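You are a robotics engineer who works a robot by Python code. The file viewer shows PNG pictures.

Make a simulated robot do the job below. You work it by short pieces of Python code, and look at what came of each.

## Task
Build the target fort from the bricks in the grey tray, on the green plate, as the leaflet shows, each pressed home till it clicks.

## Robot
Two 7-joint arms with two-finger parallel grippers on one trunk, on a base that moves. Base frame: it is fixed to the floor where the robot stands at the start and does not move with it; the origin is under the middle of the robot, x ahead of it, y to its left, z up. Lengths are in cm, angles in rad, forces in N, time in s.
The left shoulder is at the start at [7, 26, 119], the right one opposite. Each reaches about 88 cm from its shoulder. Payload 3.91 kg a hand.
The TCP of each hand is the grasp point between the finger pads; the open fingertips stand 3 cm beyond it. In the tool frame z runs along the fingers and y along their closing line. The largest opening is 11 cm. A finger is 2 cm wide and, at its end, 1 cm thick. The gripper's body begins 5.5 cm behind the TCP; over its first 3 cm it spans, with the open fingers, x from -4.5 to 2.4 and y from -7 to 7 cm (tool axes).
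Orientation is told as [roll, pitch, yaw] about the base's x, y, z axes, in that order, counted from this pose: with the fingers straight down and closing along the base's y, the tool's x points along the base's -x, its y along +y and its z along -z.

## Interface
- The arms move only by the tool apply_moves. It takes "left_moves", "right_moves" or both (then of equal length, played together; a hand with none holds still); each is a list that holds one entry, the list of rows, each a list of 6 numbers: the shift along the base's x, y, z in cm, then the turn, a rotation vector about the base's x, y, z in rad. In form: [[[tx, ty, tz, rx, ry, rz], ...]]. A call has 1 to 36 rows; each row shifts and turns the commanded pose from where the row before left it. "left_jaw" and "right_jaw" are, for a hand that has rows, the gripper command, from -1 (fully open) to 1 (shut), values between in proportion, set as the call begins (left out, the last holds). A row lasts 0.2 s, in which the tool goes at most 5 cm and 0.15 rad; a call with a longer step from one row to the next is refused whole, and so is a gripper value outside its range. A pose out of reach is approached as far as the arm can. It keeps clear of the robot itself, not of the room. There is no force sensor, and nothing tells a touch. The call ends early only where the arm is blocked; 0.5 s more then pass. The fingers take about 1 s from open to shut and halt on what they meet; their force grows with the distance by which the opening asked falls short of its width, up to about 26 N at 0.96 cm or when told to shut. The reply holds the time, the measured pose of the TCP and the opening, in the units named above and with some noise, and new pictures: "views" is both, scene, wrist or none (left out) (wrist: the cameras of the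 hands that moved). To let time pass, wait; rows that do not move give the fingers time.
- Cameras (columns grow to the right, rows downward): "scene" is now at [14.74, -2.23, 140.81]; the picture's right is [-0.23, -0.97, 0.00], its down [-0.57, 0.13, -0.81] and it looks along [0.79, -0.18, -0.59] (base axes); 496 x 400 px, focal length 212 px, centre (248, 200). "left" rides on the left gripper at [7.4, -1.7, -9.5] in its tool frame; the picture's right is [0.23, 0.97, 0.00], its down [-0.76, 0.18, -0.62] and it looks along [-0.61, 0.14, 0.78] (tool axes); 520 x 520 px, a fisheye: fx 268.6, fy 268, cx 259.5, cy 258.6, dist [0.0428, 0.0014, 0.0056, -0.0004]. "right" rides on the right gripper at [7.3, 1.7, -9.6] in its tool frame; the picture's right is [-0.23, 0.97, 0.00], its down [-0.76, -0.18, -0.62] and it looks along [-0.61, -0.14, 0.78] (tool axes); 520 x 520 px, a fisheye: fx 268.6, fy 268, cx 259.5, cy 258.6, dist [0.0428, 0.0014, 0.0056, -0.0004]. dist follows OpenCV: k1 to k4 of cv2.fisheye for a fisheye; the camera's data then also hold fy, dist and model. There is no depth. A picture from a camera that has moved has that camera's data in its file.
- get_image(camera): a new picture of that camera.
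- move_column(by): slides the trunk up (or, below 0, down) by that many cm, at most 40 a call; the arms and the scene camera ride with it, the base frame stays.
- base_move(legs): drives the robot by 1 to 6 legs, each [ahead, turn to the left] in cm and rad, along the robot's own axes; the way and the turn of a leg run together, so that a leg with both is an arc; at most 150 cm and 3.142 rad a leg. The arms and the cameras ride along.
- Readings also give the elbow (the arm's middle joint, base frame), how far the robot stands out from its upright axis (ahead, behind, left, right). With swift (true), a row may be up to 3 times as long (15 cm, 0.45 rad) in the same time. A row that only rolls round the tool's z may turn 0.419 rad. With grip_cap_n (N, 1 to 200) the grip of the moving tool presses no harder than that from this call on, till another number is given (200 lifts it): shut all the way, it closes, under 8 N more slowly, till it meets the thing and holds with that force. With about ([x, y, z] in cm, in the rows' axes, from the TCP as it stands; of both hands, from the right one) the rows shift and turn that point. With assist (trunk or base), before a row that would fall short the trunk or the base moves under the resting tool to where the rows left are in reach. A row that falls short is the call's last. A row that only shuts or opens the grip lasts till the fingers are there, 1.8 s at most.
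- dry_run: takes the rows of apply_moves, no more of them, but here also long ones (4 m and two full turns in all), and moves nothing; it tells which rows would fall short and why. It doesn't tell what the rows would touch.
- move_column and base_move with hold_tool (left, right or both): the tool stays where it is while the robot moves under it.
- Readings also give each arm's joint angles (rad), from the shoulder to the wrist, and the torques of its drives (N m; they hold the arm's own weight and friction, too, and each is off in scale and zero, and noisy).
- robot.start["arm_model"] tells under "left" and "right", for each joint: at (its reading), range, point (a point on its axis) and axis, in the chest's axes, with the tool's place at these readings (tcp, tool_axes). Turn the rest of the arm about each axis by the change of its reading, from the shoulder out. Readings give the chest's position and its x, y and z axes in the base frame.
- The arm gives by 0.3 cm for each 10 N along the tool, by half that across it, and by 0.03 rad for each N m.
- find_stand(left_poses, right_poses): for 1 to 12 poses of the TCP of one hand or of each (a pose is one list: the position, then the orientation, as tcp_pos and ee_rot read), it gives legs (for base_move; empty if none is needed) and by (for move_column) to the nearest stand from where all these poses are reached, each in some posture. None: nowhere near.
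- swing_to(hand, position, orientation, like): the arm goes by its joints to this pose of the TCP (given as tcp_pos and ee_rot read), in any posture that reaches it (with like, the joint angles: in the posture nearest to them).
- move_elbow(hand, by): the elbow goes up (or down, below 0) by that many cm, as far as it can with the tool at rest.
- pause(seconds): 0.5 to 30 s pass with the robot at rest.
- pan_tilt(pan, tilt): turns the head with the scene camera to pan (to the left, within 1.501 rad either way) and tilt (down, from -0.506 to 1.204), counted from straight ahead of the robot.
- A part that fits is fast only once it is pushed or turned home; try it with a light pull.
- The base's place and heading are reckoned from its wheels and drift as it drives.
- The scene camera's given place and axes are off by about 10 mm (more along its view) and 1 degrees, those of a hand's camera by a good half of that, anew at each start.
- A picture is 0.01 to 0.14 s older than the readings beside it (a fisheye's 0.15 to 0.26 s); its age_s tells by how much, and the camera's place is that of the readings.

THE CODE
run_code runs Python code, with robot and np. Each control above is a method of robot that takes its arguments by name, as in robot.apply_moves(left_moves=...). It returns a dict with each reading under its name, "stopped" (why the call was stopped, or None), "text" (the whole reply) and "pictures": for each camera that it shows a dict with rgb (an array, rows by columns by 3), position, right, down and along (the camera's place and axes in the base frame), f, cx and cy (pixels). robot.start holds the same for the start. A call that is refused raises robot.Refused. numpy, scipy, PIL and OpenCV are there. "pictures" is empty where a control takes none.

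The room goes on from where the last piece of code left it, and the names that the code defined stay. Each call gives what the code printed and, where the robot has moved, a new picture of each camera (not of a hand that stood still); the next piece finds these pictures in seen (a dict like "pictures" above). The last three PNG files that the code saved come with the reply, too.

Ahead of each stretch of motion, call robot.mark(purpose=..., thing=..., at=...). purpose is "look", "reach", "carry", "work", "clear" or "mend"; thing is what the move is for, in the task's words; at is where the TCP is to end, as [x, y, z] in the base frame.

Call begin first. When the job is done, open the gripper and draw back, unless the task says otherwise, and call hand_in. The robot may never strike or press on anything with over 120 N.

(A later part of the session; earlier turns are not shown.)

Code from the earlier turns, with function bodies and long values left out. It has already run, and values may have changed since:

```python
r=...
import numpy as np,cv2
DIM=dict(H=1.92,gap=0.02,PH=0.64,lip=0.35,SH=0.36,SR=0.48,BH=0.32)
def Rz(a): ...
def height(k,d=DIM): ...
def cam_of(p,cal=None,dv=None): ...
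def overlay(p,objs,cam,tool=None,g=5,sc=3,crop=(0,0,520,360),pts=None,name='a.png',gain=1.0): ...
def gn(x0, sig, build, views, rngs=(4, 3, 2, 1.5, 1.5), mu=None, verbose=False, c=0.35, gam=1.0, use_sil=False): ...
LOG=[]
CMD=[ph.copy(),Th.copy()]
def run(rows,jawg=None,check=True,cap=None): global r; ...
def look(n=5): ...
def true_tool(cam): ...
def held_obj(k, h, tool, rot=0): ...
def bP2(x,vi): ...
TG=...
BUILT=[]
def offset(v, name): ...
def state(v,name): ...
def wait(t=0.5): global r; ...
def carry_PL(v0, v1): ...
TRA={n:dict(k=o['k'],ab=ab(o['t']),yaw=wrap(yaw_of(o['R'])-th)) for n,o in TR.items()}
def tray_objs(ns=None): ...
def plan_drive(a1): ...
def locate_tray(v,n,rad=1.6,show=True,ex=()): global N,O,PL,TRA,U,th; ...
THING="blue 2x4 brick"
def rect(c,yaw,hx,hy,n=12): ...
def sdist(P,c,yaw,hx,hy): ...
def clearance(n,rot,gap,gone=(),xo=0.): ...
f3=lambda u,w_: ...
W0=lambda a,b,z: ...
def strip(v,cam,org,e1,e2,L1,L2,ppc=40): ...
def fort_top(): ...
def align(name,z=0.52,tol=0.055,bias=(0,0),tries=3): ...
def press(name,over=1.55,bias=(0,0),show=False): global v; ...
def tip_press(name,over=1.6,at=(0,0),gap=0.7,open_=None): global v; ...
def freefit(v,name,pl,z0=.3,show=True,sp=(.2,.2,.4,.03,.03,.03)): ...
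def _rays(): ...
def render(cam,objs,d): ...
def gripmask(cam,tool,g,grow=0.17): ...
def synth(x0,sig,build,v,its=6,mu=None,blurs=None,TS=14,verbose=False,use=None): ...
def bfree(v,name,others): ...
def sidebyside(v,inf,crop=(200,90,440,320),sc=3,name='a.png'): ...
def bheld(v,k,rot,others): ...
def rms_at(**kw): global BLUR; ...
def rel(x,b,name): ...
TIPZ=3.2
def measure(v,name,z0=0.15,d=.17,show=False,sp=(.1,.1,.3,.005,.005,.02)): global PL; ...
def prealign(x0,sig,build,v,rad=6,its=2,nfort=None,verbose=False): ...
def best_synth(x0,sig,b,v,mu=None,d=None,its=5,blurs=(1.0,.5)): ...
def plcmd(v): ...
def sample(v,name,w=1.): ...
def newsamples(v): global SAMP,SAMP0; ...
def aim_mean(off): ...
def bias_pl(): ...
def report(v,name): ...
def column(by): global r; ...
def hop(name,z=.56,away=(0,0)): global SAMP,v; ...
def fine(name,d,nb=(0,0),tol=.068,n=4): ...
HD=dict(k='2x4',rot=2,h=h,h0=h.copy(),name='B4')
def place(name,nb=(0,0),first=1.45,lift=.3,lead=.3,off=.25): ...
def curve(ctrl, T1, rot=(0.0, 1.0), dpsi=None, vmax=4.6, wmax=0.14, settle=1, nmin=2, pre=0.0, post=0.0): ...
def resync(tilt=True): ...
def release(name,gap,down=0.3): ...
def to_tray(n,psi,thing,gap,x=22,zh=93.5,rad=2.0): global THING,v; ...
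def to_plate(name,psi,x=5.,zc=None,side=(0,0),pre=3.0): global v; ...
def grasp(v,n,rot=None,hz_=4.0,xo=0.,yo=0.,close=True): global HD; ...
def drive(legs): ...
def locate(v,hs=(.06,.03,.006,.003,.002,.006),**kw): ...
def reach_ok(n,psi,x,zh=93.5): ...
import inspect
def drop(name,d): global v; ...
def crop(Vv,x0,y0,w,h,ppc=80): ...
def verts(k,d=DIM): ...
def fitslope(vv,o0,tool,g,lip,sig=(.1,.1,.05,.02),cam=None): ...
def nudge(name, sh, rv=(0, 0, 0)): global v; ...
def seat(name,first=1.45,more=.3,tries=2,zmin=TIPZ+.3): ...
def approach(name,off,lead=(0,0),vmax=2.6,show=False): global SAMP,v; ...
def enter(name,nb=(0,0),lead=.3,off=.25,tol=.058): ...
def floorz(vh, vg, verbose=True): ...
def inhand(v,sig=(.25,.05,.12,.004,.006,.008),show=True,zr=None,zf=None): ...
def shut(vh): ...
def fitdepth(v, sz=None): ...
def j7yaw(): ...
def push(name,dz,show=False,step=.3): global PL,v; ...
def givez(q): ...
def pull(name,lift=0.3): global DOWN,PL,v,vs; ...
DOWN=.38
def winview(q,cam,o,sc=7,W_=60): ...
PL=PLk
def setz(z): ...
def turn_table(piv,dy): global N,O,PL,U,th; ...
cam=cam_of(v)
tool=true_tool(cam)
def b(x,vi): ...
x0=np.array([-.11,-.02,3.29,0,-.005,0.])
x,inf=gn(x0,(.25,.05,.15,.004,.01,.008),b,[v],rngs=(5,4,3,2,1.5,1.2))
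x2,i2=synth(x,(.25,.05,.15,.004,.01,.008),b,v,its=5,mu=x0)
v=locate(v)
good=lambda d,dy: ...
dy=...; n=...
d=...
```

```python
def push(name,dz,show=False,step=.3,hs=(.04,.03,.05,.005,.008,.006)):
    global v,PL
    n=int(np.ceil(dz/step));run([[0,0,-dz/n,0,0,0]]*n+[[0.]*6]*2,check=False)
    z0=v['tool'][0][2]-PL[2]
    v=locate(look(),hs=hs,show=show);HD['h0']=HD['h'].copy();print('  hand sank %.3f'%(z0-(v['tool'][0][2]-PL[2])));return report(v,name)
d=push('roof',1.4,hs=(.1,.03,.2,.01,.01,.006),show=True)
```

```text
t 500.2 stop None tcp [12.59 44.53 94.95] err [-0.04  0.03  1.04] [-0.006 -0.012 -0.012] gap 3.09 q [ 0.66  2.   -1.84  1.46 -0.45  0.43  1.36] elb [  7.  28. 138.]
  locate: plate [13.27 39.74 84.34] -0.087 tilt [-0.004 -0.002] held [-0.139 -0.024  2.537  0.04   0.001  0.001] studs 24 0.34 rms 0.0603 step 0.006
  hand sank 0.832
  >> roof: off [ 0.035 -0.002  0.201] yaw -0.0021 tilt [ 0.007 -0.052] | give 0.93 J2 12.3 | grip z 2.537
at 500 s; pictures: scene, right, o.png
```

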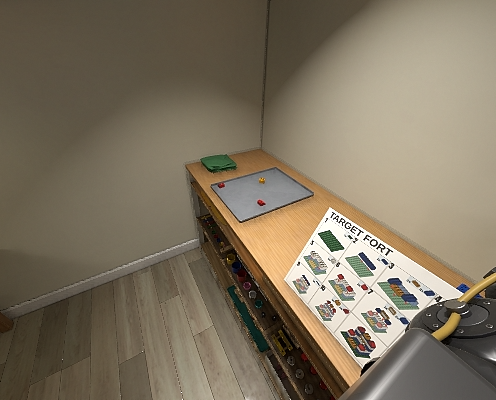

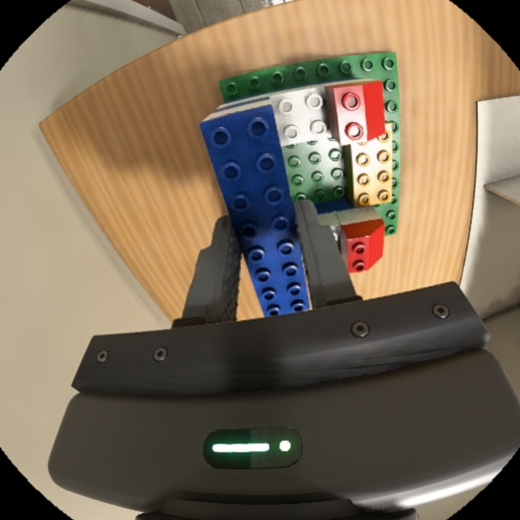

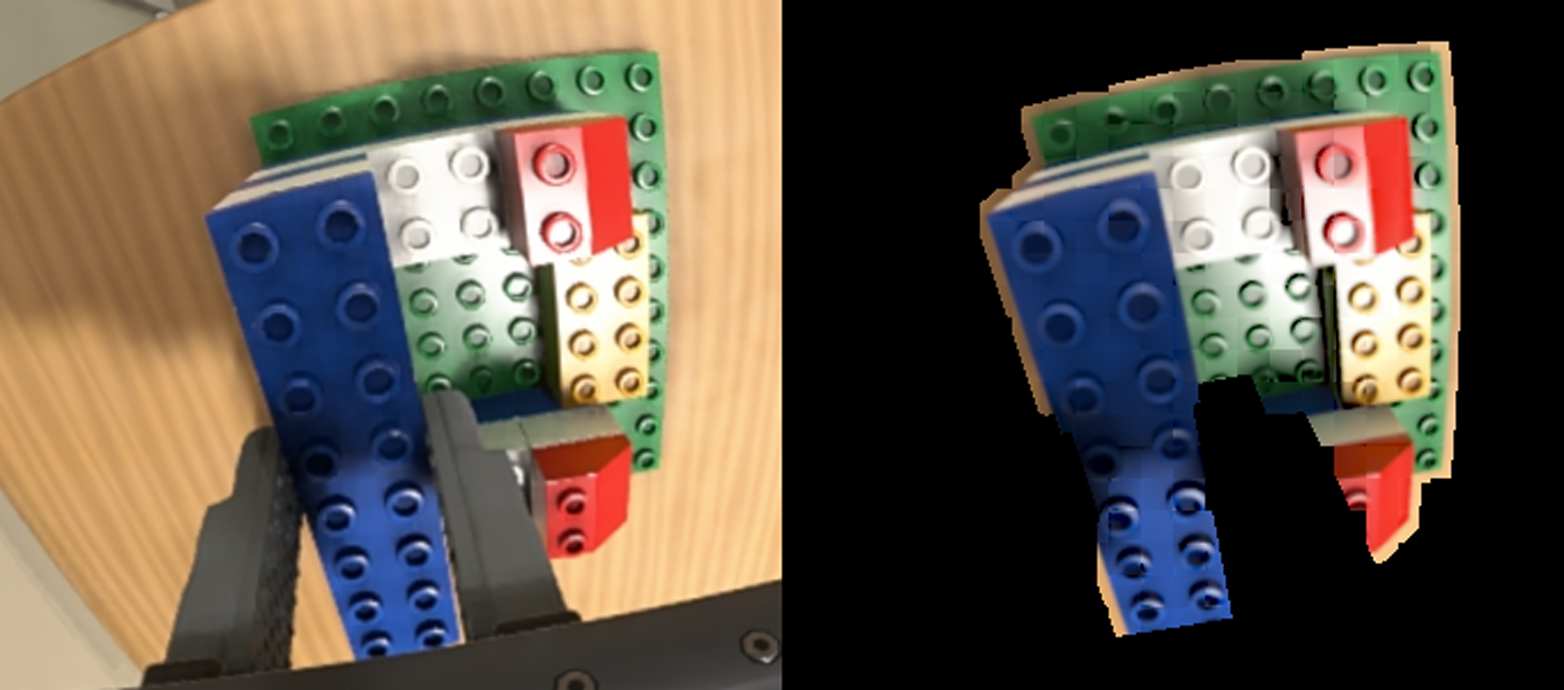

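```python
name='roof';t=TG[name]
give=givez(v)+.08
top=PL[:3]+Rz(PL[3])@(t['t']+np.r_[0,.2,height(t['k'])+DIM['SH']])+[0,0,TIPZ]
p=CMD[0]+[0,0,give]+(top-v['tool'][0])
robot.mark(purpose="work",thing=THING,at=[float(x) for x in top])
run([[0,0,give/2,0,0,0]]*2,check=False)
run([[0.]*6],jawg=3.8,check=False)
run(curve([np.r_[CMD[0][:2],p[2]+.9],p+[0,0,.9]],CMD[1],settle=0,vmax=2))
run([[0.]*6],jawg=0.7,check=False)
v=look();x=measure(v,name,z0=.25,show=True,sp=(.1,.1,.3,.03,.01,.02))
```

```text
t 501.7 stop None tcp [12.58 44.54 94.97] err [-0.04  0.02  0.06] [ 0.003 -0.007 -0.011] gap 3.09 q [ 0.66  2.   -1.83  1.47 -0.45  0.43  1.36] elb [  7.  27. 138.]
t 502.5 stop None tcp [12.54 44.56 94.96] err [-0.06 -0.02  0.05] [ 0.003 -0.007 -0.011] gap 3.78 q [ 0.66  2.   -1.83  1.47 -0.45  0.43  1.36] elb [  7.  27. 138.]
t 503.6 stop None tcp [12.74 44.88 97.31] err [ 0.03 -0.05 -0.09] [ 0.003 -0.007 -0.011] gap 3.78 q [ 0.62  2.04 -1.76  1.48 -0.5   0.46  1.35] elb [  6.  27. 140.]
t 505.0 stop None tcp [12.75 44.86 97.31] err [ 0.03 -0.02 -0.09] [ 0.003 -0.007 -0.011] gap 0.78 q [ 0.62  2.04 -1.76  1.48 -0.5   0.46  1.35] elb [  6.  27. 140.]
measure roof off [0.008 0.032 0.154] +-0.015 rot [ 0.038  0.001 -0.004] plate [13.27 39.63 84.37] rms 0.0622 | tool-target [0.06 0.28 5.18] tip height over seat 0.89 give -0.13 J2 20.87
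at 505 s; pictures: scene, right, left, o.png
```

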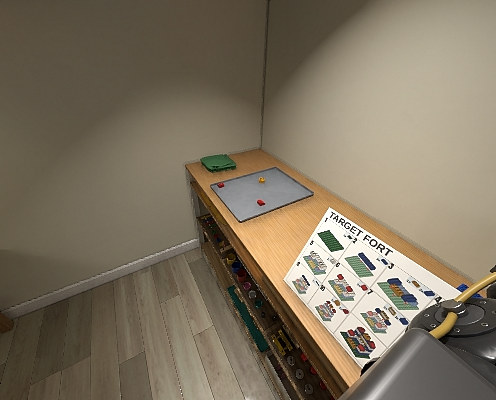

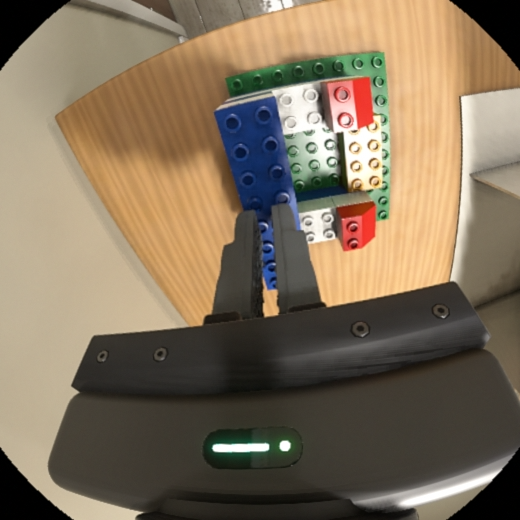

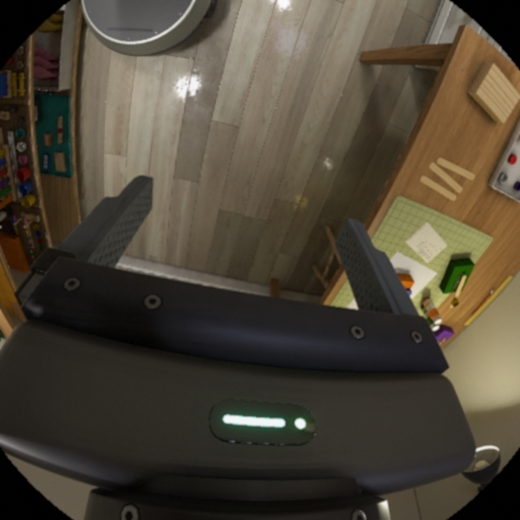

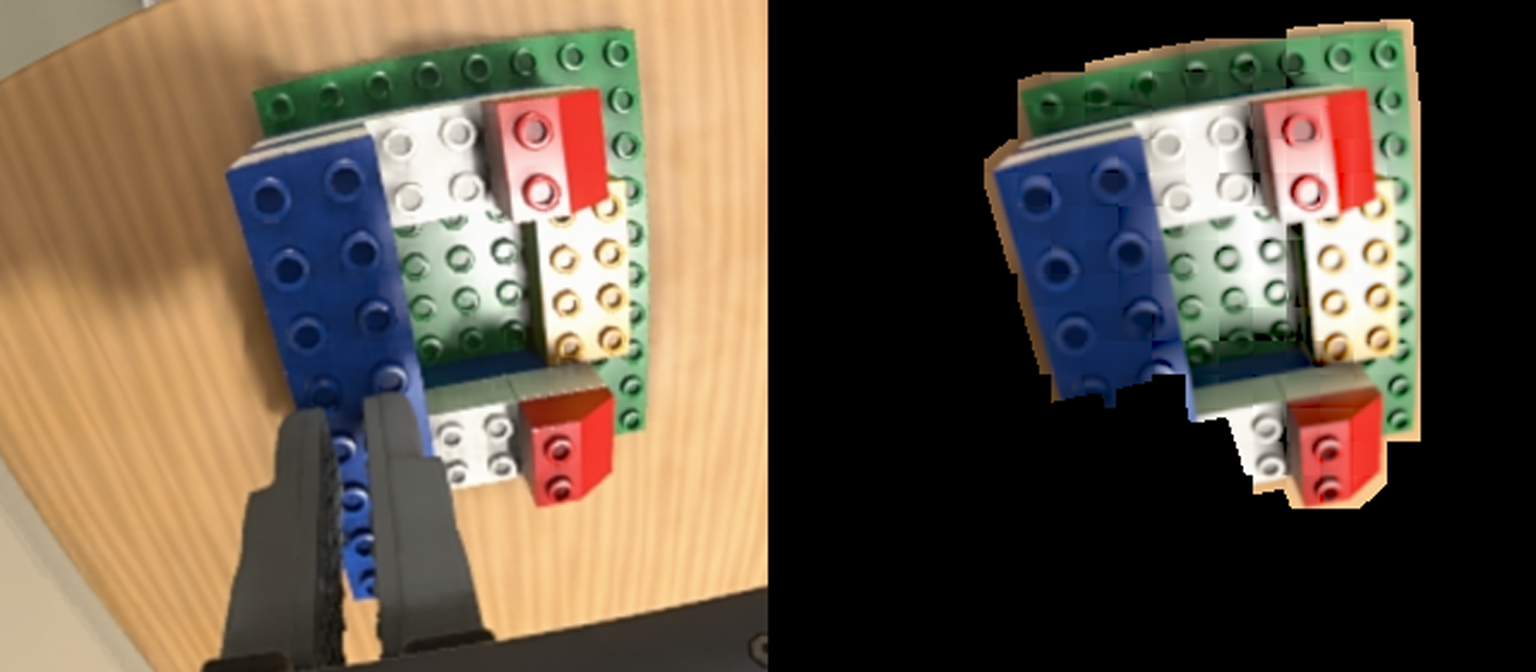

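```python
dz=.89+1.9;n=6;run([[0,0,-dz/n,0,0,0]]*n+[[0.]*6]*2)
v=look();x=measure(v,name,z0=.08,show=True,sp=(.1,.1,.3,.03,.01,.02))
```

```text
t 506.7 stop None tcp [12.81 44.82 96.37] err [0.06 0.04 1.76] [-0.008 -0.015 -0.011] gap 0.79 q [ 0.64  2.01 -1.8   1.45 -0.48  0.45  1.35] elb [  7.  27. 139.]
measure roof off [0.012 0.023 0.007] +-0.013 rot [ 0.021  0.005 -0.004] plate [13.2  39.74 84.49] rms 0.0568 | tool-target [-0.09  0.18  4.3 ] tip height over seat 0.02 give 1.81 J2 3.71
at 507 s; pictures: scene, right, left, o.png
```

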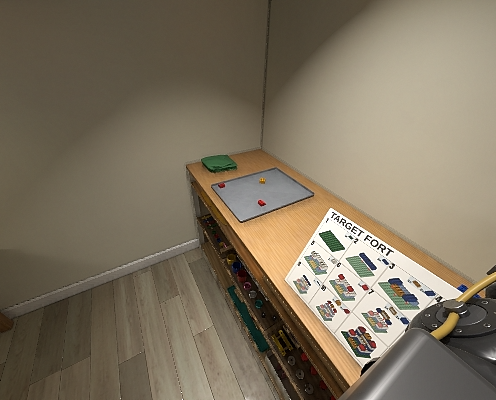

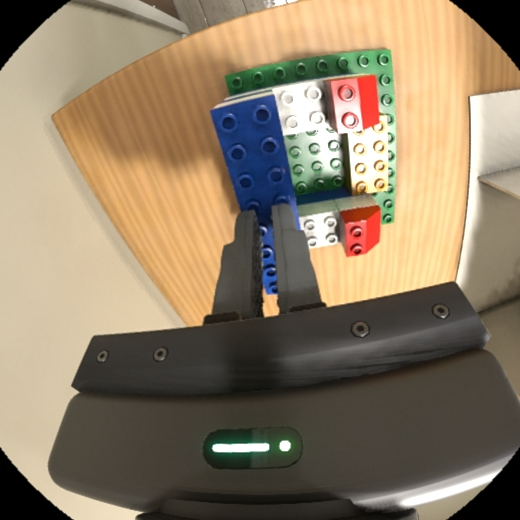

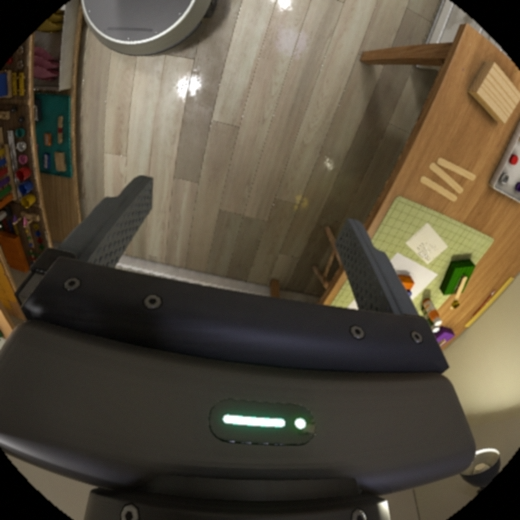

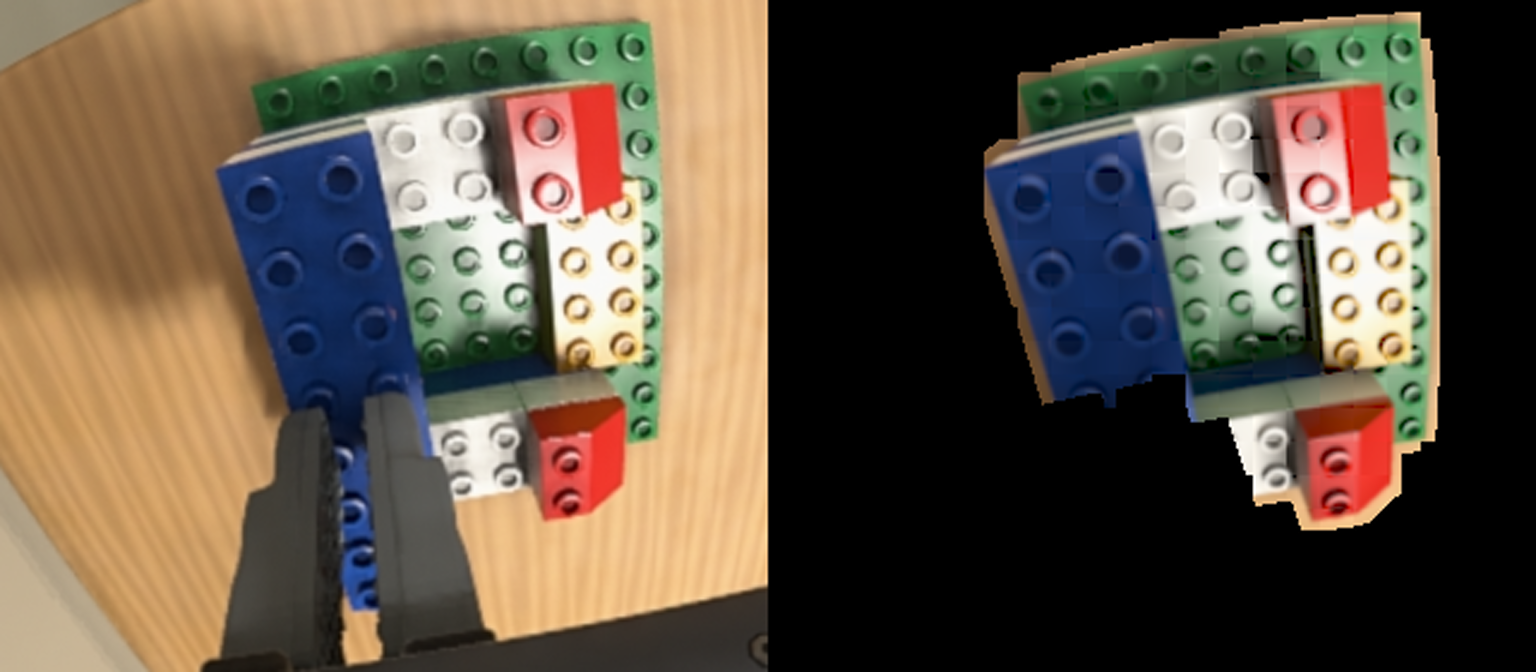

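```python
run([[0,0,-.35,0,0,0]]*2+[[0.]*6]*2)
v=look();x=measure(v,name,z0=.0,show=False,sp=(.1,.1,.3,.03,.01,.02))
x=measure(LOG[-2],name,z0=.0,show=False,sp=(.1,.1,.3,.03,.01,.02))
x=measure(v,name,z0=.0,show=False,sp=(.1,.1,.3,.03,.01,.02))
```

```text
t 507.6 stop None tcp [12.8  44.83 96.36] err [0.05 0.03 2.45] [-0.008 -0.015 -0.011] gap 0.79 q [ 0.64  2.01 -1.8   1.44 -0.47  0.45  1.35] elb [  7.  27. 139.]
measure roof off [0.013 0.021 0.011] +-0.013 rot [ 0.019  0.007 -0.004] plate [13.2  39.74 84.48] rms 0.0564 | tool-target [-0.09  0.18  4.29] tip height over seat 0.00 give 2.50 J2 -2.64
measure roof off [0.013 0.021 0.006] +-0.013 rot [ 0.02   0.005 -0.004] plate [13.2  39.74 84.49] rms 0.0568 | tool-target [-0.09  0.18  4.3 ] tip height over seat 0.02 give 1.81 J2 3.71
measure roof off [0.013 0.021 0.01 ] +-0.013 rot [ 0.019  0.007 -0.004] plate [13.2  39.74 84.48] rms 0.0564 | tool-target [-0.09  0.18  4.29] tip height over seat 0.00 give 2.50 J2 -2.64
at 508 s; pictures: scene
```

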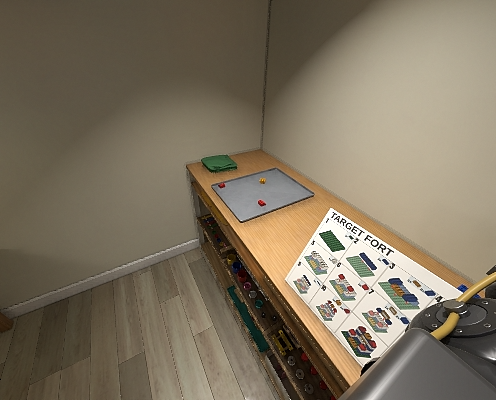

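```python
robot.mark(purpose="clear",thing=THING,at=[float(x) for x in CMD[0]+[0,0,4.2]])
run([[0,0,1.4,0,0,0]]*3+[[0.]*6]*2,check=False)
v=look();x=measure(v,'roof',z0=.05,show=True,sp=(.1,.1,.3,.03,.01,.02))
print(np.degrees(TRA['o']['yaw']))
```

```text
t 509.1 stop None tcp [12.87 45.02 98.09] err [ 0.22 -0.09 -0.02] [ 0.004 -0.006 -0.01 ] gap 0.78 q [ 0.61  2.05 -1.74  1.48 -0.51  0.47  1.34] elb [  7.  26. 140.]
measure roof off [-0.032  0.009 -0.053] +-0.015 rot [0.008 0.014 0.001] plate [13.25 39.59 84.41] rms 0.0616 | tool-target [-0.24  0.37  5.84] tip height over seat 1.55 give -0.10 J2 20.98
-135.0404986606412
at 509 s; pictures: scene, right, left, o.png
```

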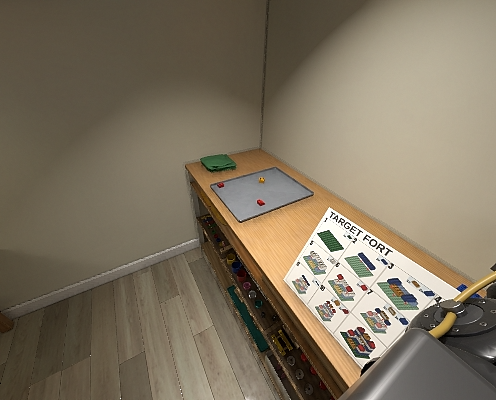

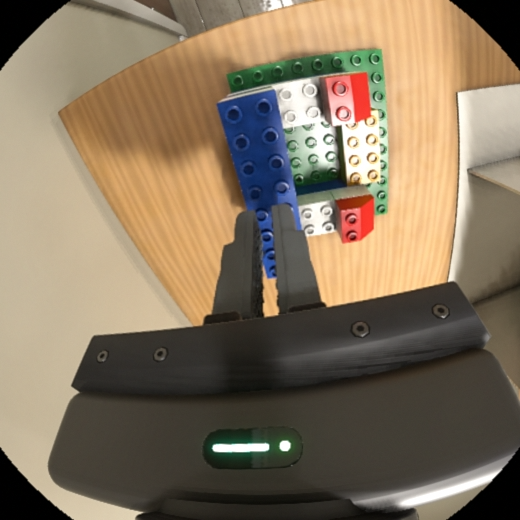

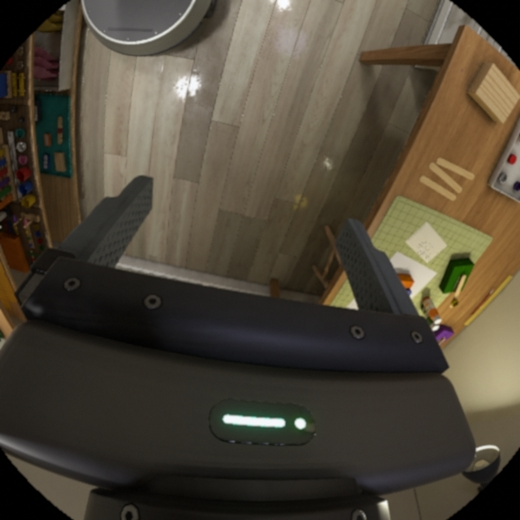

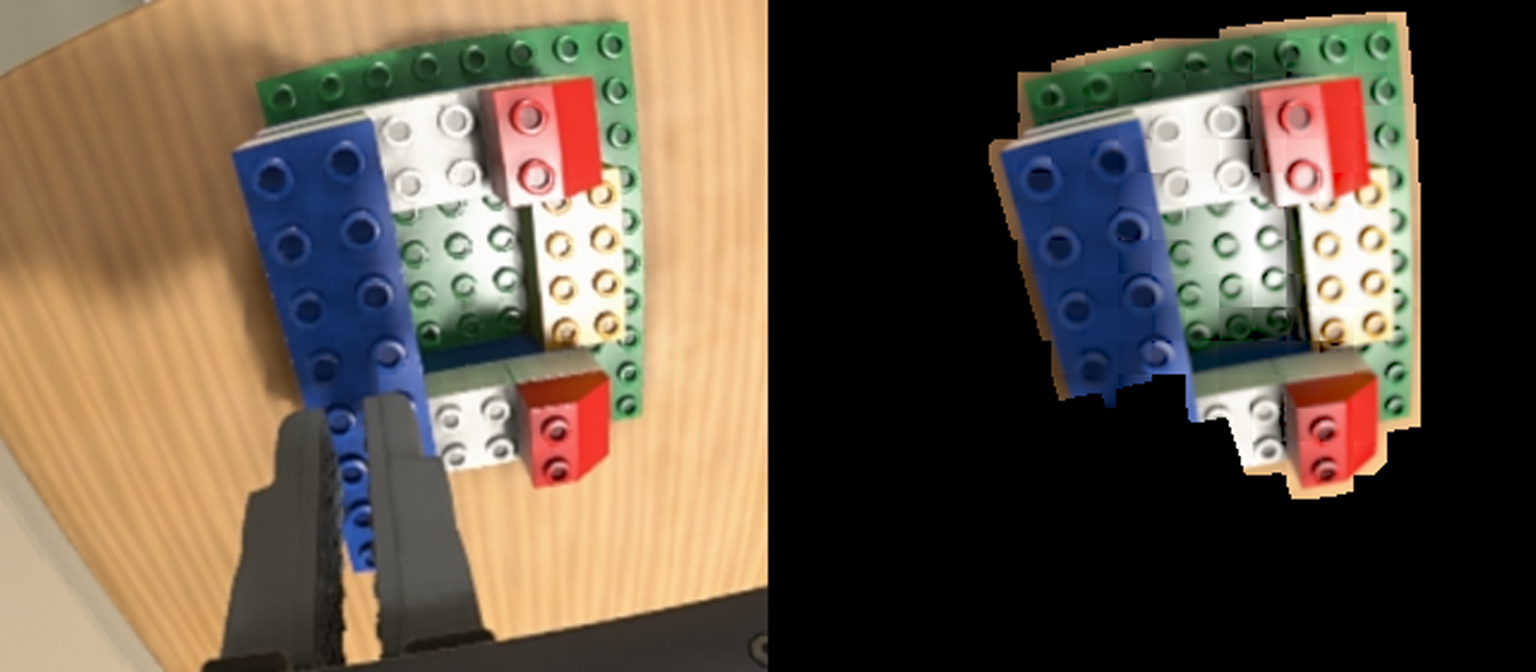

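```python
BUILT.append('roof');PL[2]=84.42
src=inspect.getsource(locate_tray).replace("yws=(-.02,-.01,0,.01,.02)","yws=(0,)").replace("np.r_[1,1,.2,.03,.005,.005,sg]","np.r_[1,1,.2,.006,.005,.005,sg]");exec(src)
print(reach_ok('o',np.radians(45),24))
v=to_tray('o',np.radians(45),"orange 2x2 brick",4.4,x=24,rad=2.6)
print(TRA['o'])
```

```text
every row is in reach
t 511.6 stop None tcp [32.82 35.76 97.87] err [-0.05  0.24 -0.07] [-0.004  0.002  0.   ] gap 0.78 q [ 0.24  1.89 -0.94  1.7  -0.86  0.23  0.8 ] elb [ 15.  28. 138.]
drive t 515.7 None base [ 86.044 -36.021   0.001] tcp [110.29  34.75  97.75] err [-0.19 -0.13 -0.19] [-0.006  0.004 -0.005]
t 517.2 stop None tcp [110.01  35.63  93.33] err [-0.21 -0.33 -0.17] [-0.005  0.006 -0.005] gap 4.41 q [ 0.21  1.8  -0.97  1.61 -0.82  0.19  0.78] elb [ 93.  28. 135.]
tray: coarse 0.70/0.44 shift [-0.084  0.67  -0.032 -0.001] tilt [-0.001  -0.0031] own [ 0.055 -0.005 -0.002] max other [0.055 0.005 0.002] n 174 med 0.22 inl 0.78 base [ 85.618 -35.401   0.002]
{'k': '2x2', 'ab': array([110.412 ,  35.5135,  84.1176]), 'yaw': np.float64(-2.3590132541056774)}
at 517 s; pictures: scene, right, left, o.png
```

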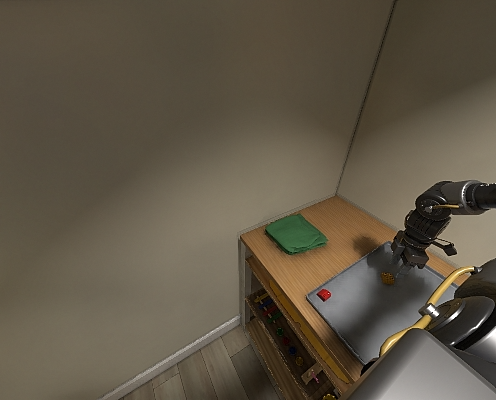

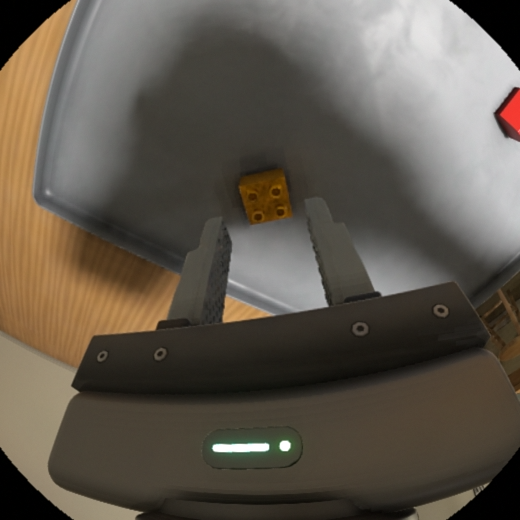

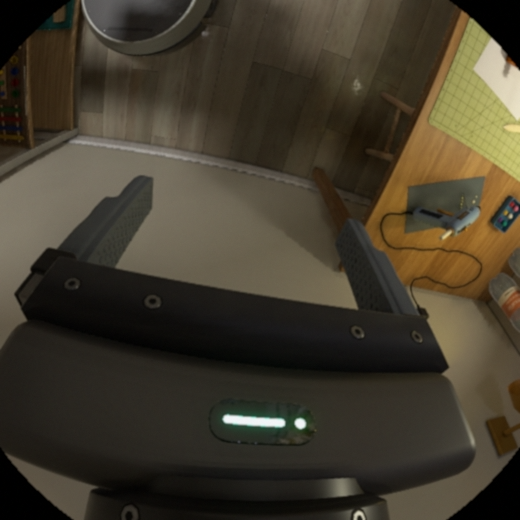

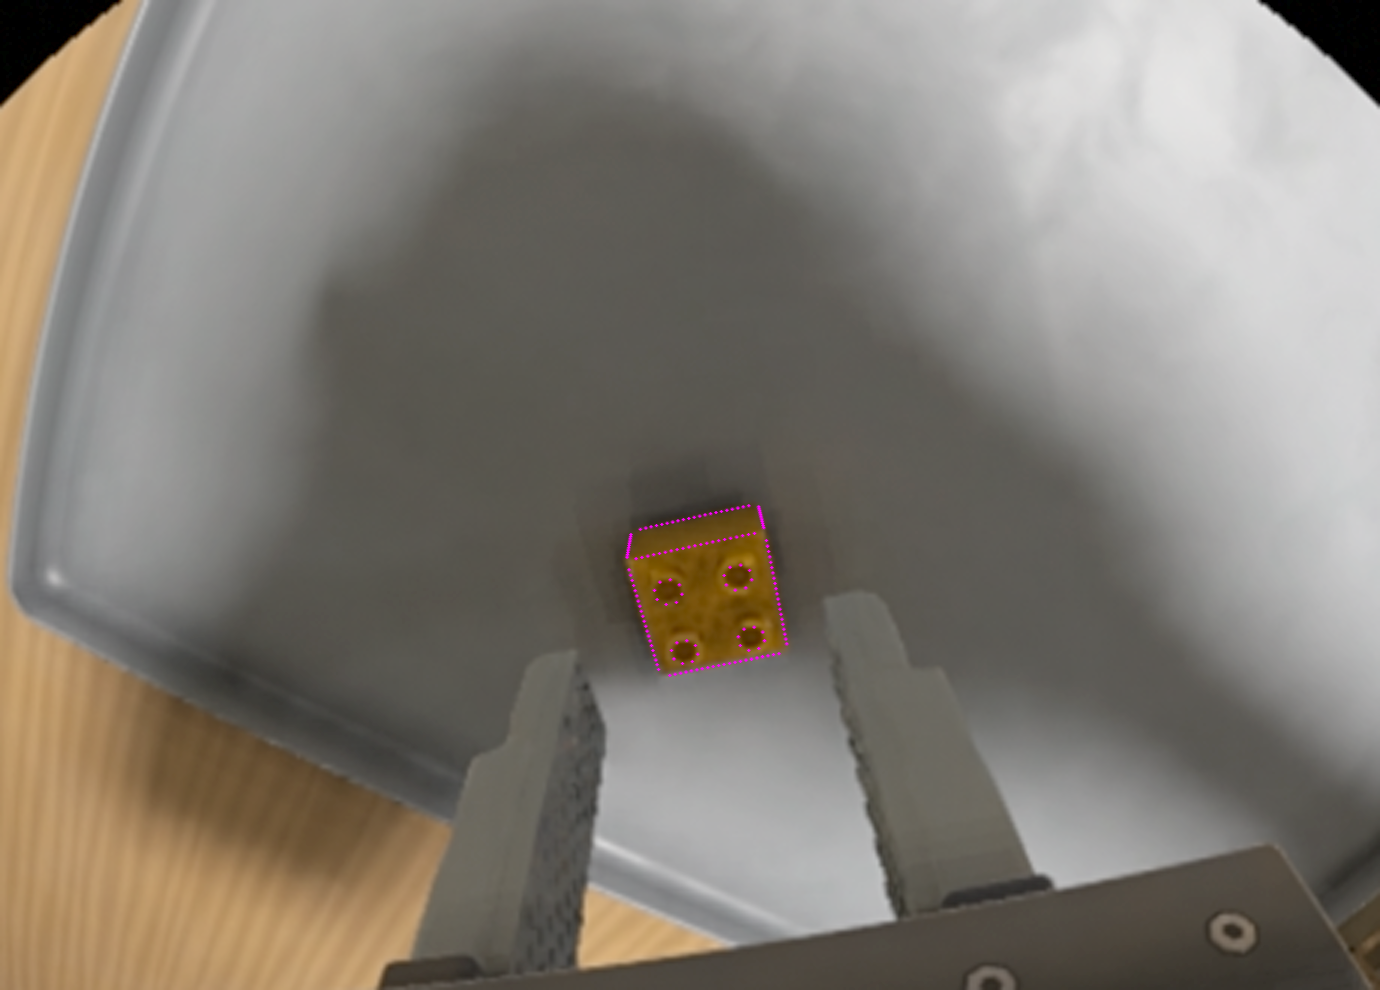

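```python
def shut(vh):
    z1=r['right_tcp_pos'][2]
    run([[0.]*6],jawg=0,check=False);v=look()
    zr=round(float(vh['tool'][0][2]-vh['obj']['t'][2]+.5*(z1+v['read'][0][2])-vh['read'][0][2]),3)
    inhand(v,zr=zr,zf=None);return v
v=grasp(v,'o',0,hz_=3.92,xo=0.05)
```

```text
grasp shift [ 0.19  0.74 -5.19] turn -0.001 rot 2
t 518.4 stop None tcp [110.36  35.62  88.1 ] err [-0.2  -0.19 -0.21] [-0.005  0.006 -0.003] gap 4.41 q [ 0.18  1.68 -0.96  1.53 -0.8   0.13  0.74] elb [ 94.  29. 130.]
t 519.4 stop None tcp [110.33  35.66  88.02] err [-0.2  -0.24 -0.29] [-0.005  0.006 -0.004] gap 3.05 q [ 0.18  1.68 -0.96  1.53 -0.8   0.13  0.74] elb [ 94.  29. 130.]
in hand: by readings 3.842 floor None edges [-0.009 -0.013  3.986  0.    -0.    -0.001] sd z 0.049 n 125 med 0.21 inl 0.87 | render [ 0.065  0.001  3.878  0.    -0.016 -0.002] rms 0.048 gap 3.05
at 519 s; pictures: scene, right, h.png
```

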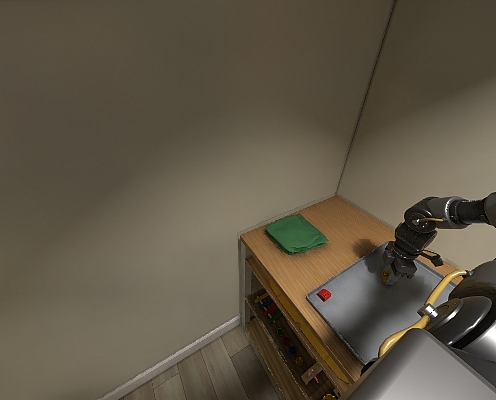

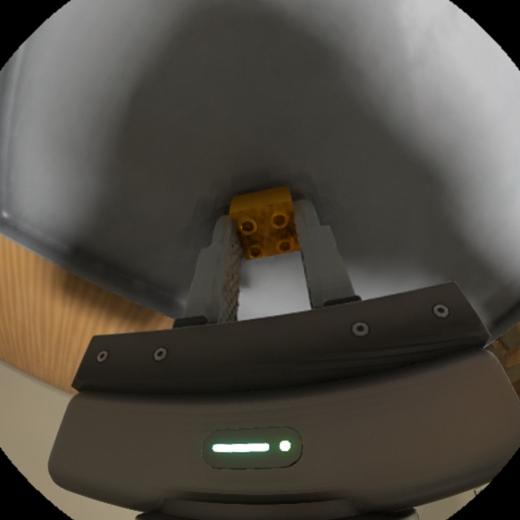

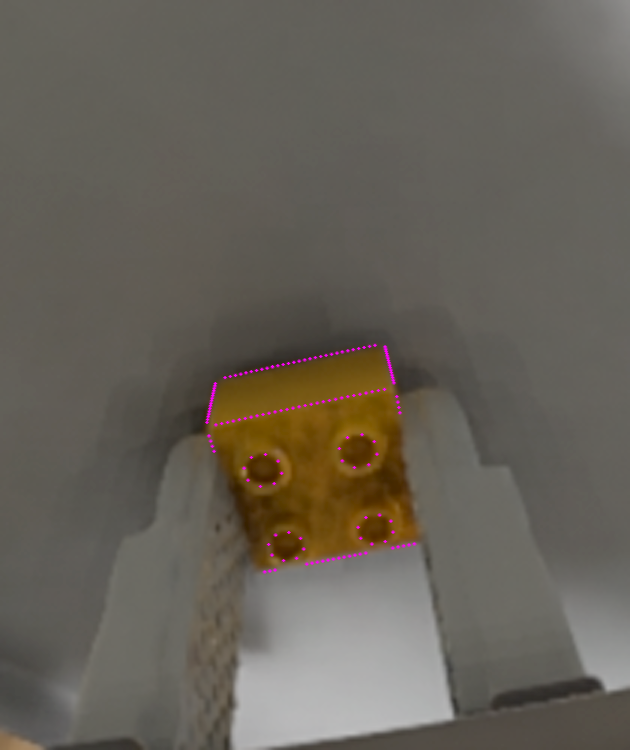

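```python
setz(3.90)
v=to_plate('top',0.)
```

```text
t 521.7 stop None tcp [ 90.35  43.91 101.28] err [0.03 0.19 0.14] [ 0.    -0.     0.005] gap 3.05 q [ 0.59  2.11 -1.64  1.51 -0.61  0.49  1.3 ] elb [ 84.  25. 142.]
drive t 526.1 None base [  8.417 -35.025  -0.001] tcp [ 13.01  44.06 101.07] err [-0.03  0.45 -0.07] [-0.     0.001  0.009]
t 526.6 tcp [ 13.    44.09 101.23] err [-0.02  0.42  0.09]
coarse [-0.4 -0.3] -0.015 score 0.83 next 0.61
  locate: plate [12.8  39.59 84.31] -0.092 tilt [-0.003  0.   ] held [ 0.041 -0.004  3.907 -0.    -0.014 -0.   ] studs 27 0.40 rms 0.0608 step 0.001
  free fit of the grip [-0.016 -0.014  4.001 -0.    -0.015 -0.   ]
  offset [-0.492 -0.433  4.571] yaw 0.0092 tilt [ 0.0122 -0.0028] | cmd-true z 0.03 torq [-2.28, 21.58, 3.69, -3.63, -0.17, -0.09, 0.05]
at 527 s; pictures: scene, right, left, o.png
```

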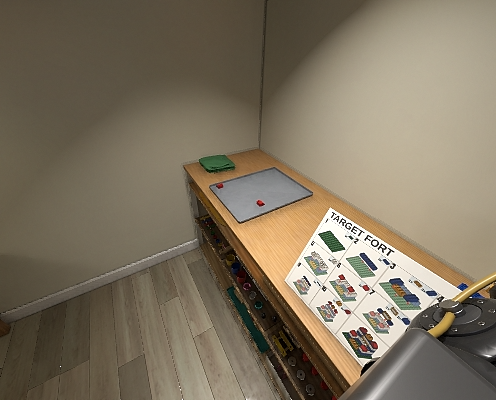

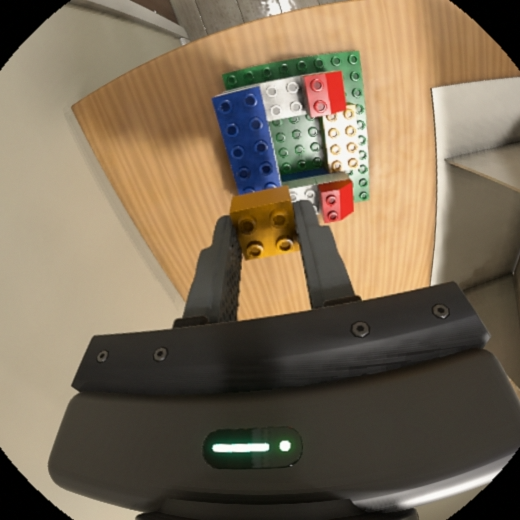

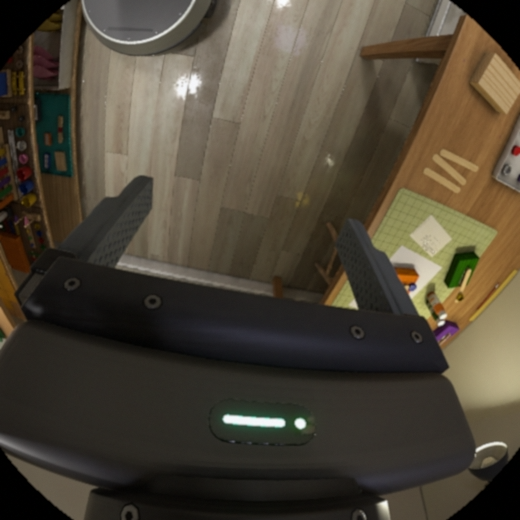

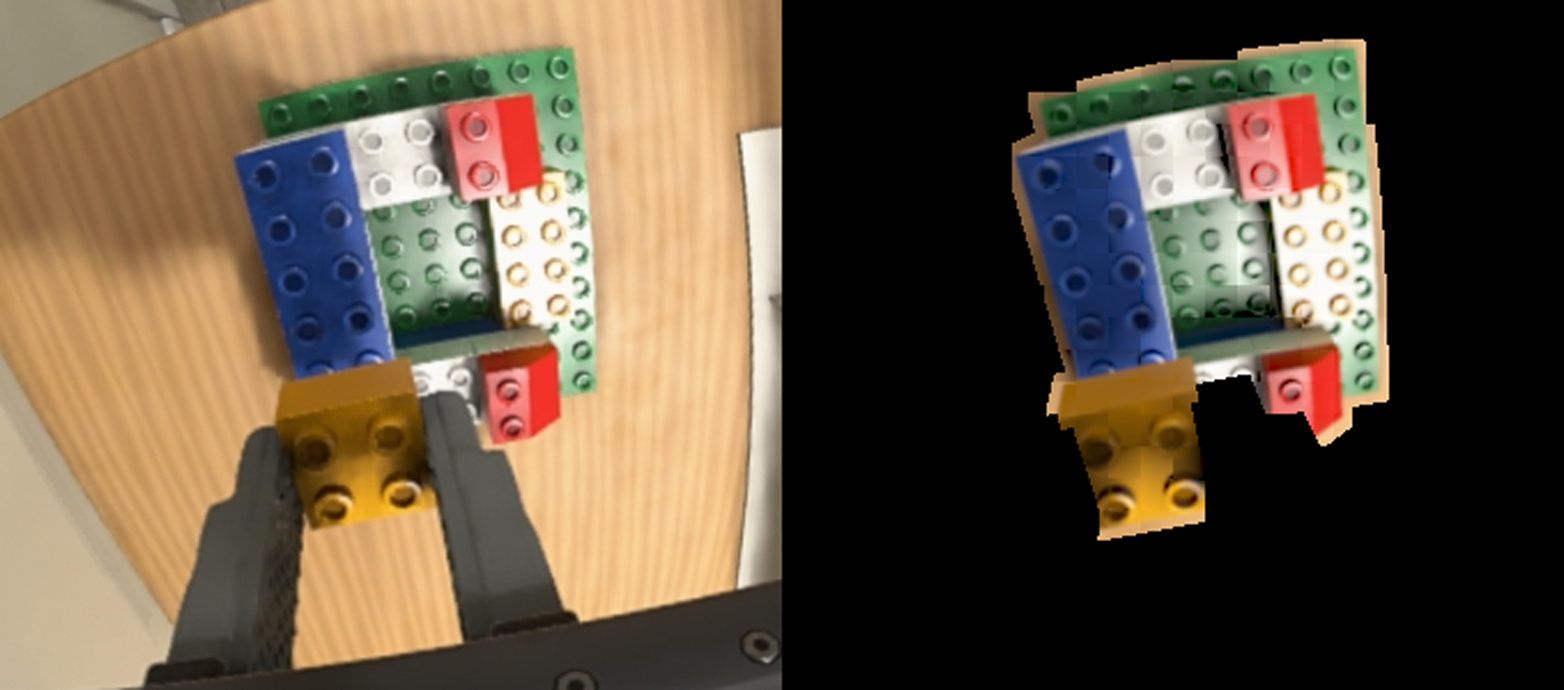

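```python
setz(3.925);v=locate(v)
d,ok=enter('top',tol=.055);print(ok)
```

```text
locate: plate [12.8  39.59 84.31] -0.092 tilt [-0.003  0.   ] held [ 0.027 -0.005  3.931 -0.    -0.013 -0.001] studs 28 0.39 rms 0.0607 step 0.001
  samples [([0.506, 0.432, -4.546], -0.0096)]
t 527.6 stop None tcp [12.37 44.52 97.32] err [-0.09 -0.07  0.11] [ 0.001 -0.     0.009] gap 3.05 q [ 0.65  2.04 -1.75  1.46 -0.55  0.46  1.31] elb [  6.  26. 140.]
  locate: plate [12.89 39.56 84.37] -0.095 tilt [-0.003  0.001] held [ 0.034 -0.007  3.933  0.001 -0.013  0.002] studs 27 0.41 rms 0.0611 step 0.001
  free fit of the grip [-0.046 -0.023  4.051  0.002 -0.016  0.002]
  samples [([0.5, 0.43, -4.544], -0.007)]
  samples [([0.5, 0.43, -4.544], -0.007), ([0.509, 0.409, -4.553], -0.0085)]
  >> top: off [-0.004  0.024  0.657] yaw -0.0012 tilt [ 0.011 -0.004] | give 0.07 J2 20.2 | grip z 3.933
column t 528.3 None chest 128.62 -> 128.0 [-78.9, 15.1] tcp [12.41 44.45 96.88] err [-0.1   0.01  0.36]
  locate: plate [12.87 39.59 84.42] -0.092 tilt [-0.001  0.   ] held [ 0.033 -0.006  3.932  0.    -0.013 -0.   ] studs 26 0.44 rms 0.0618 step 0.001
  >> top: off [-0.002 -0.03   0.267] yaw -0.0016 tilt [ 0.012 -0.004] | give 0.37 J2 17.6 | grip z 3.932
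True
at 528 s; pictures: scene, right, left
```

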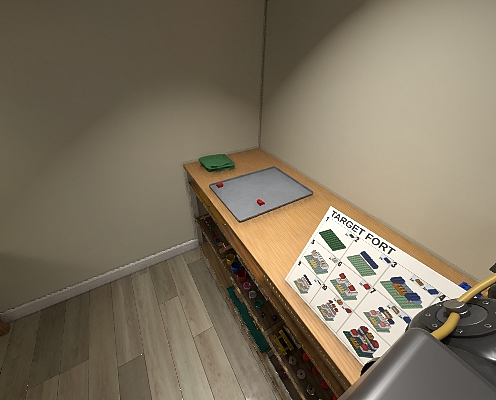

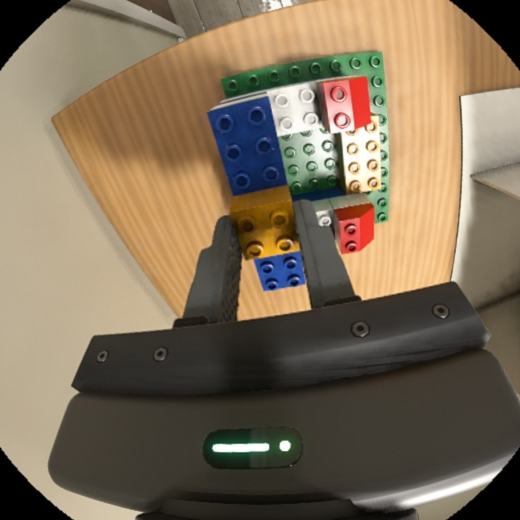

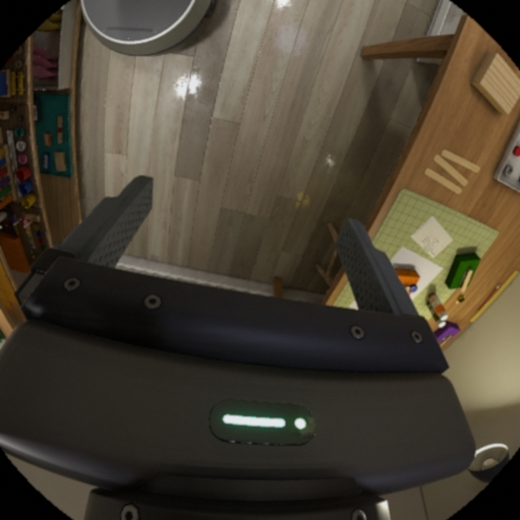

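```python
d=push('top',1.0,hs=(.04,.03,.015,.005,.008,.006));ok=d[2]<.12;print(ok)
if ok: ok=pull('top');print(ok)
```

```text
t 529.5 stop None tcp [12.47 44.38 96.71] err [-0.09  0.1   1.19] [-0.004 -0.002  0.01 ] gap 3.05 q [ 0.66  2.03 -1.76  1.44 -0.55  0.46  1.31] elb [  6.  26. 139.]
  locate: plate [12.73 39.66 84.43] -0.094 tilt [-0.003  0.   ] held [ 0.036 -0.012  3.934 -0.    -0.01  -0.002] studs 27 0.40 rms 0.0612 step 0.002
  hand sank 0.266
  >> top: off [-0.003 -0.02   0.   ] yaw -0.0001 tilt [ 0.009 -0.009] | give 1.16 J2 11.5 | grip z 3.934
True
t 530.7 stop None tcp [12.51 44.63 96.94] err [ 0.08 -0.08  0.01] [-0.003  0.001  0.008] gap 3.05 q [ 0.65  2.04 -1.74  1.46 -0.56  0.46  1.31] elb [  6.  26. 139.]
  locate: plate [12.89 39.73 84.78] -0.093 tilt [-0.006 -0.003] held [ 0.037 -0.012  3.935 -0.    -0.01  -0.001] studs 24 0.38 rms 0.0618 step 0.002
  >> top: off [-0.002 -0.018 -0.   ] yaw -0.0011 tilt [ 0.009 -0.008] | give 0.04 J2 22.1 | grip z 3.935
  pull: hand rose 0.29, piece over its seat -0.000 (free give 0.05)
True
at 531 s; pictures: scene
```

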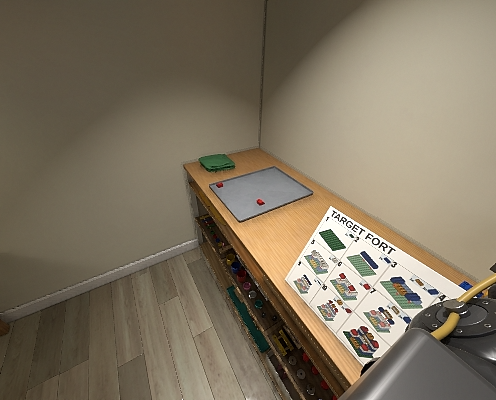

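```python
sv=(dict(HD),PL.copy(),list(BUILT),v,[CMD[0].copy(),CMD[1].copy()])
def calib(q,name,rot,built):
    global HD,PL
    BUILT[:]=built;PL=q['PL'].copy();CMD[1]=q['cmd'][1].copy();qq=dict(q)
    tool=q['tool'];t=TG[name];tw=PL[:3]+Rz(PL[3])@t['t'];h=tool[1].T@(tw-tool[0])
    HD=dict(k='slope',rot=rot,h=np.r_[h,0,-.011,0.],name='x');HD['h'][2]+=.035
    for it in range(3):
        HD['h0']=HD['h'].copy();qq=locate(qq,quiet=True);d,dy,tl=offset(qq,name);tt=qq['tool'][1].T@(Rz(PL[3])@np.r_[tl,0])
        dd=qq['tool'][1].T@(Rz(PL[3])@(d-bias_pl()))
        print(name,'held',HD['h'].round(3),'off in tool axes',dd.round(3),'tilt in tool axes',tt.round(3))
        HD['h'][2]-=dd[2];HD['h'][0]+=.55*dd[2];HD['h'][4]+=(tt[0]-.009)
ts=[q['r']['t'] for q in LOG]
B0=sv[2]
try:
    calib(LOG[ts.index(348.0)],'rR',2,B0[:B0.index('rR')])
    calib(LOG[ts.index(319.0)],'rL',0,B0[:B0.index('rL')])
finally:
    HD,PL,v=sv[0],sv[1],sv[3];BUILT[:]=B0;CMD[0],CMD[1]=sv[4]
print(BUILT,reach_ok('r3',np.radians(91),26))
```

```text
rR held [ 0.112 -0.006  3.637 -0.001 -0.012 -0.001] off in tool axes [-0.04   0.025  0.006] tilt in tool axes [ 0.017 -0.001 -0.   ]
rR held [ 0.104 -0.003  3.64  -0.002 -0.006 -0.002] off in tool axes [-0.048  0.028  0.009] tilt in tool axes [ 0.01  -0.002 -0.   ]
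rR held [ 0.102 -0.001  3.64  -0.004 -0.006 -0.003] off in tool axes [-0.05   0.03   0.009] tilt in tool axes [ 0.011 -0.003 -0.   ]
rL held [-0.056 -0.007  3.637 -0.001 -0.009 -0.004] off in tool axes [0.044 0.019 0.004] tilt in tool axes [-0.019  0.001 -0.001]
rL held [-0.111 -0.015  3.634 -0.    -0.032 -0.008] off in tool axes [-0.011  0.011  0.001] tilt in tool axes [0.005 0.001 0.   ]
rL held [-0.118 -0.019  3.633  0.    -0.034 -0.007] off in tool axes [-0.018  0.007  0.001] tilt in tool axes [0.006 0.002 0.   ]
['backL', 'backR', 'sideL', 'gate', 'sideR', 'WL', 'WM', 'WR', 'wL', 'wR', 'rL', 'rR', 'bL', 'win', 'bR', 'w2L', 'w2R', 'roof'] every row is in reach
at 531 s; pictures: scene
```

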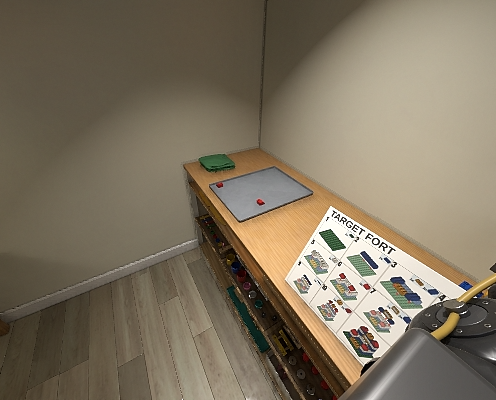

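```python
release('top',4.4,down=DOWN)
v=to_tray('r3',np.radians(91),"red slope",4.4,x=26,rad=2.6)
print(TRA['r3'])
```

```text
t 531.3 stop None tcp [12.42 44.43 96.63] err [-0.1   0.03  0.05] [-0.002 -0.     0.008] gap 3.05 q [ 0.65  2.04 -1.75  1.46 -0.55  0.46  1.31] elb [  6.  26. 139.]
t 532.0 stop None tcp [12.42 44.46 96.64] err [-0.09  0.01  0.06] [-0.002 -0.     0.008] gap 4.45 q [ 0.65  2.04 -1.75  1.46 -0.55  0.46  1.31] elb [  6.  26. 139.]
t 535.5 stop None tcp [32.37 35.88 99.86] err [-0.09  0.01 -0.  ] [-0.004  0.006  0.006] gap 4.45 q [ 0.04  2.02 -0.88  1.72 -0.7   0.33  0.07] elb [ 17.  26. 142.]
drive t 539.0 None base [ 66.782 -35.241   0.001] tcp [90.67 35.77 99.99] err [-0.16 -0.22  0.13] [-0.001  0.001 -0.001]
t 540.6 stop None tcp [91.8  22.56 93.65] err [-0.17  0.04  0.15] [-0.001  0.001  0.001] gap 4.45 q [-0.01  1.86 -0.72  2.09 -0.8  -0.07  0.36] elb [ 76.  28. 137.]
tray: coarse 0.85/0.54 shift [ 0.59   0.026 -0.143 -0.   ] tilt [-0.0002 -0.0003] own [-0.     0.    -0.011] max other [0.    0.    0.011] n 137 med 0.14 inl 0.93 base [ 66.244 -35.541   0.001]
{'k': 'slope', 'ab': array([91.923 , 22.6958, 84.0068]), 'yaw': np.float64(-1.5720736020035904)}
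at 541 s; pictures: scene, right, left, o.png
```

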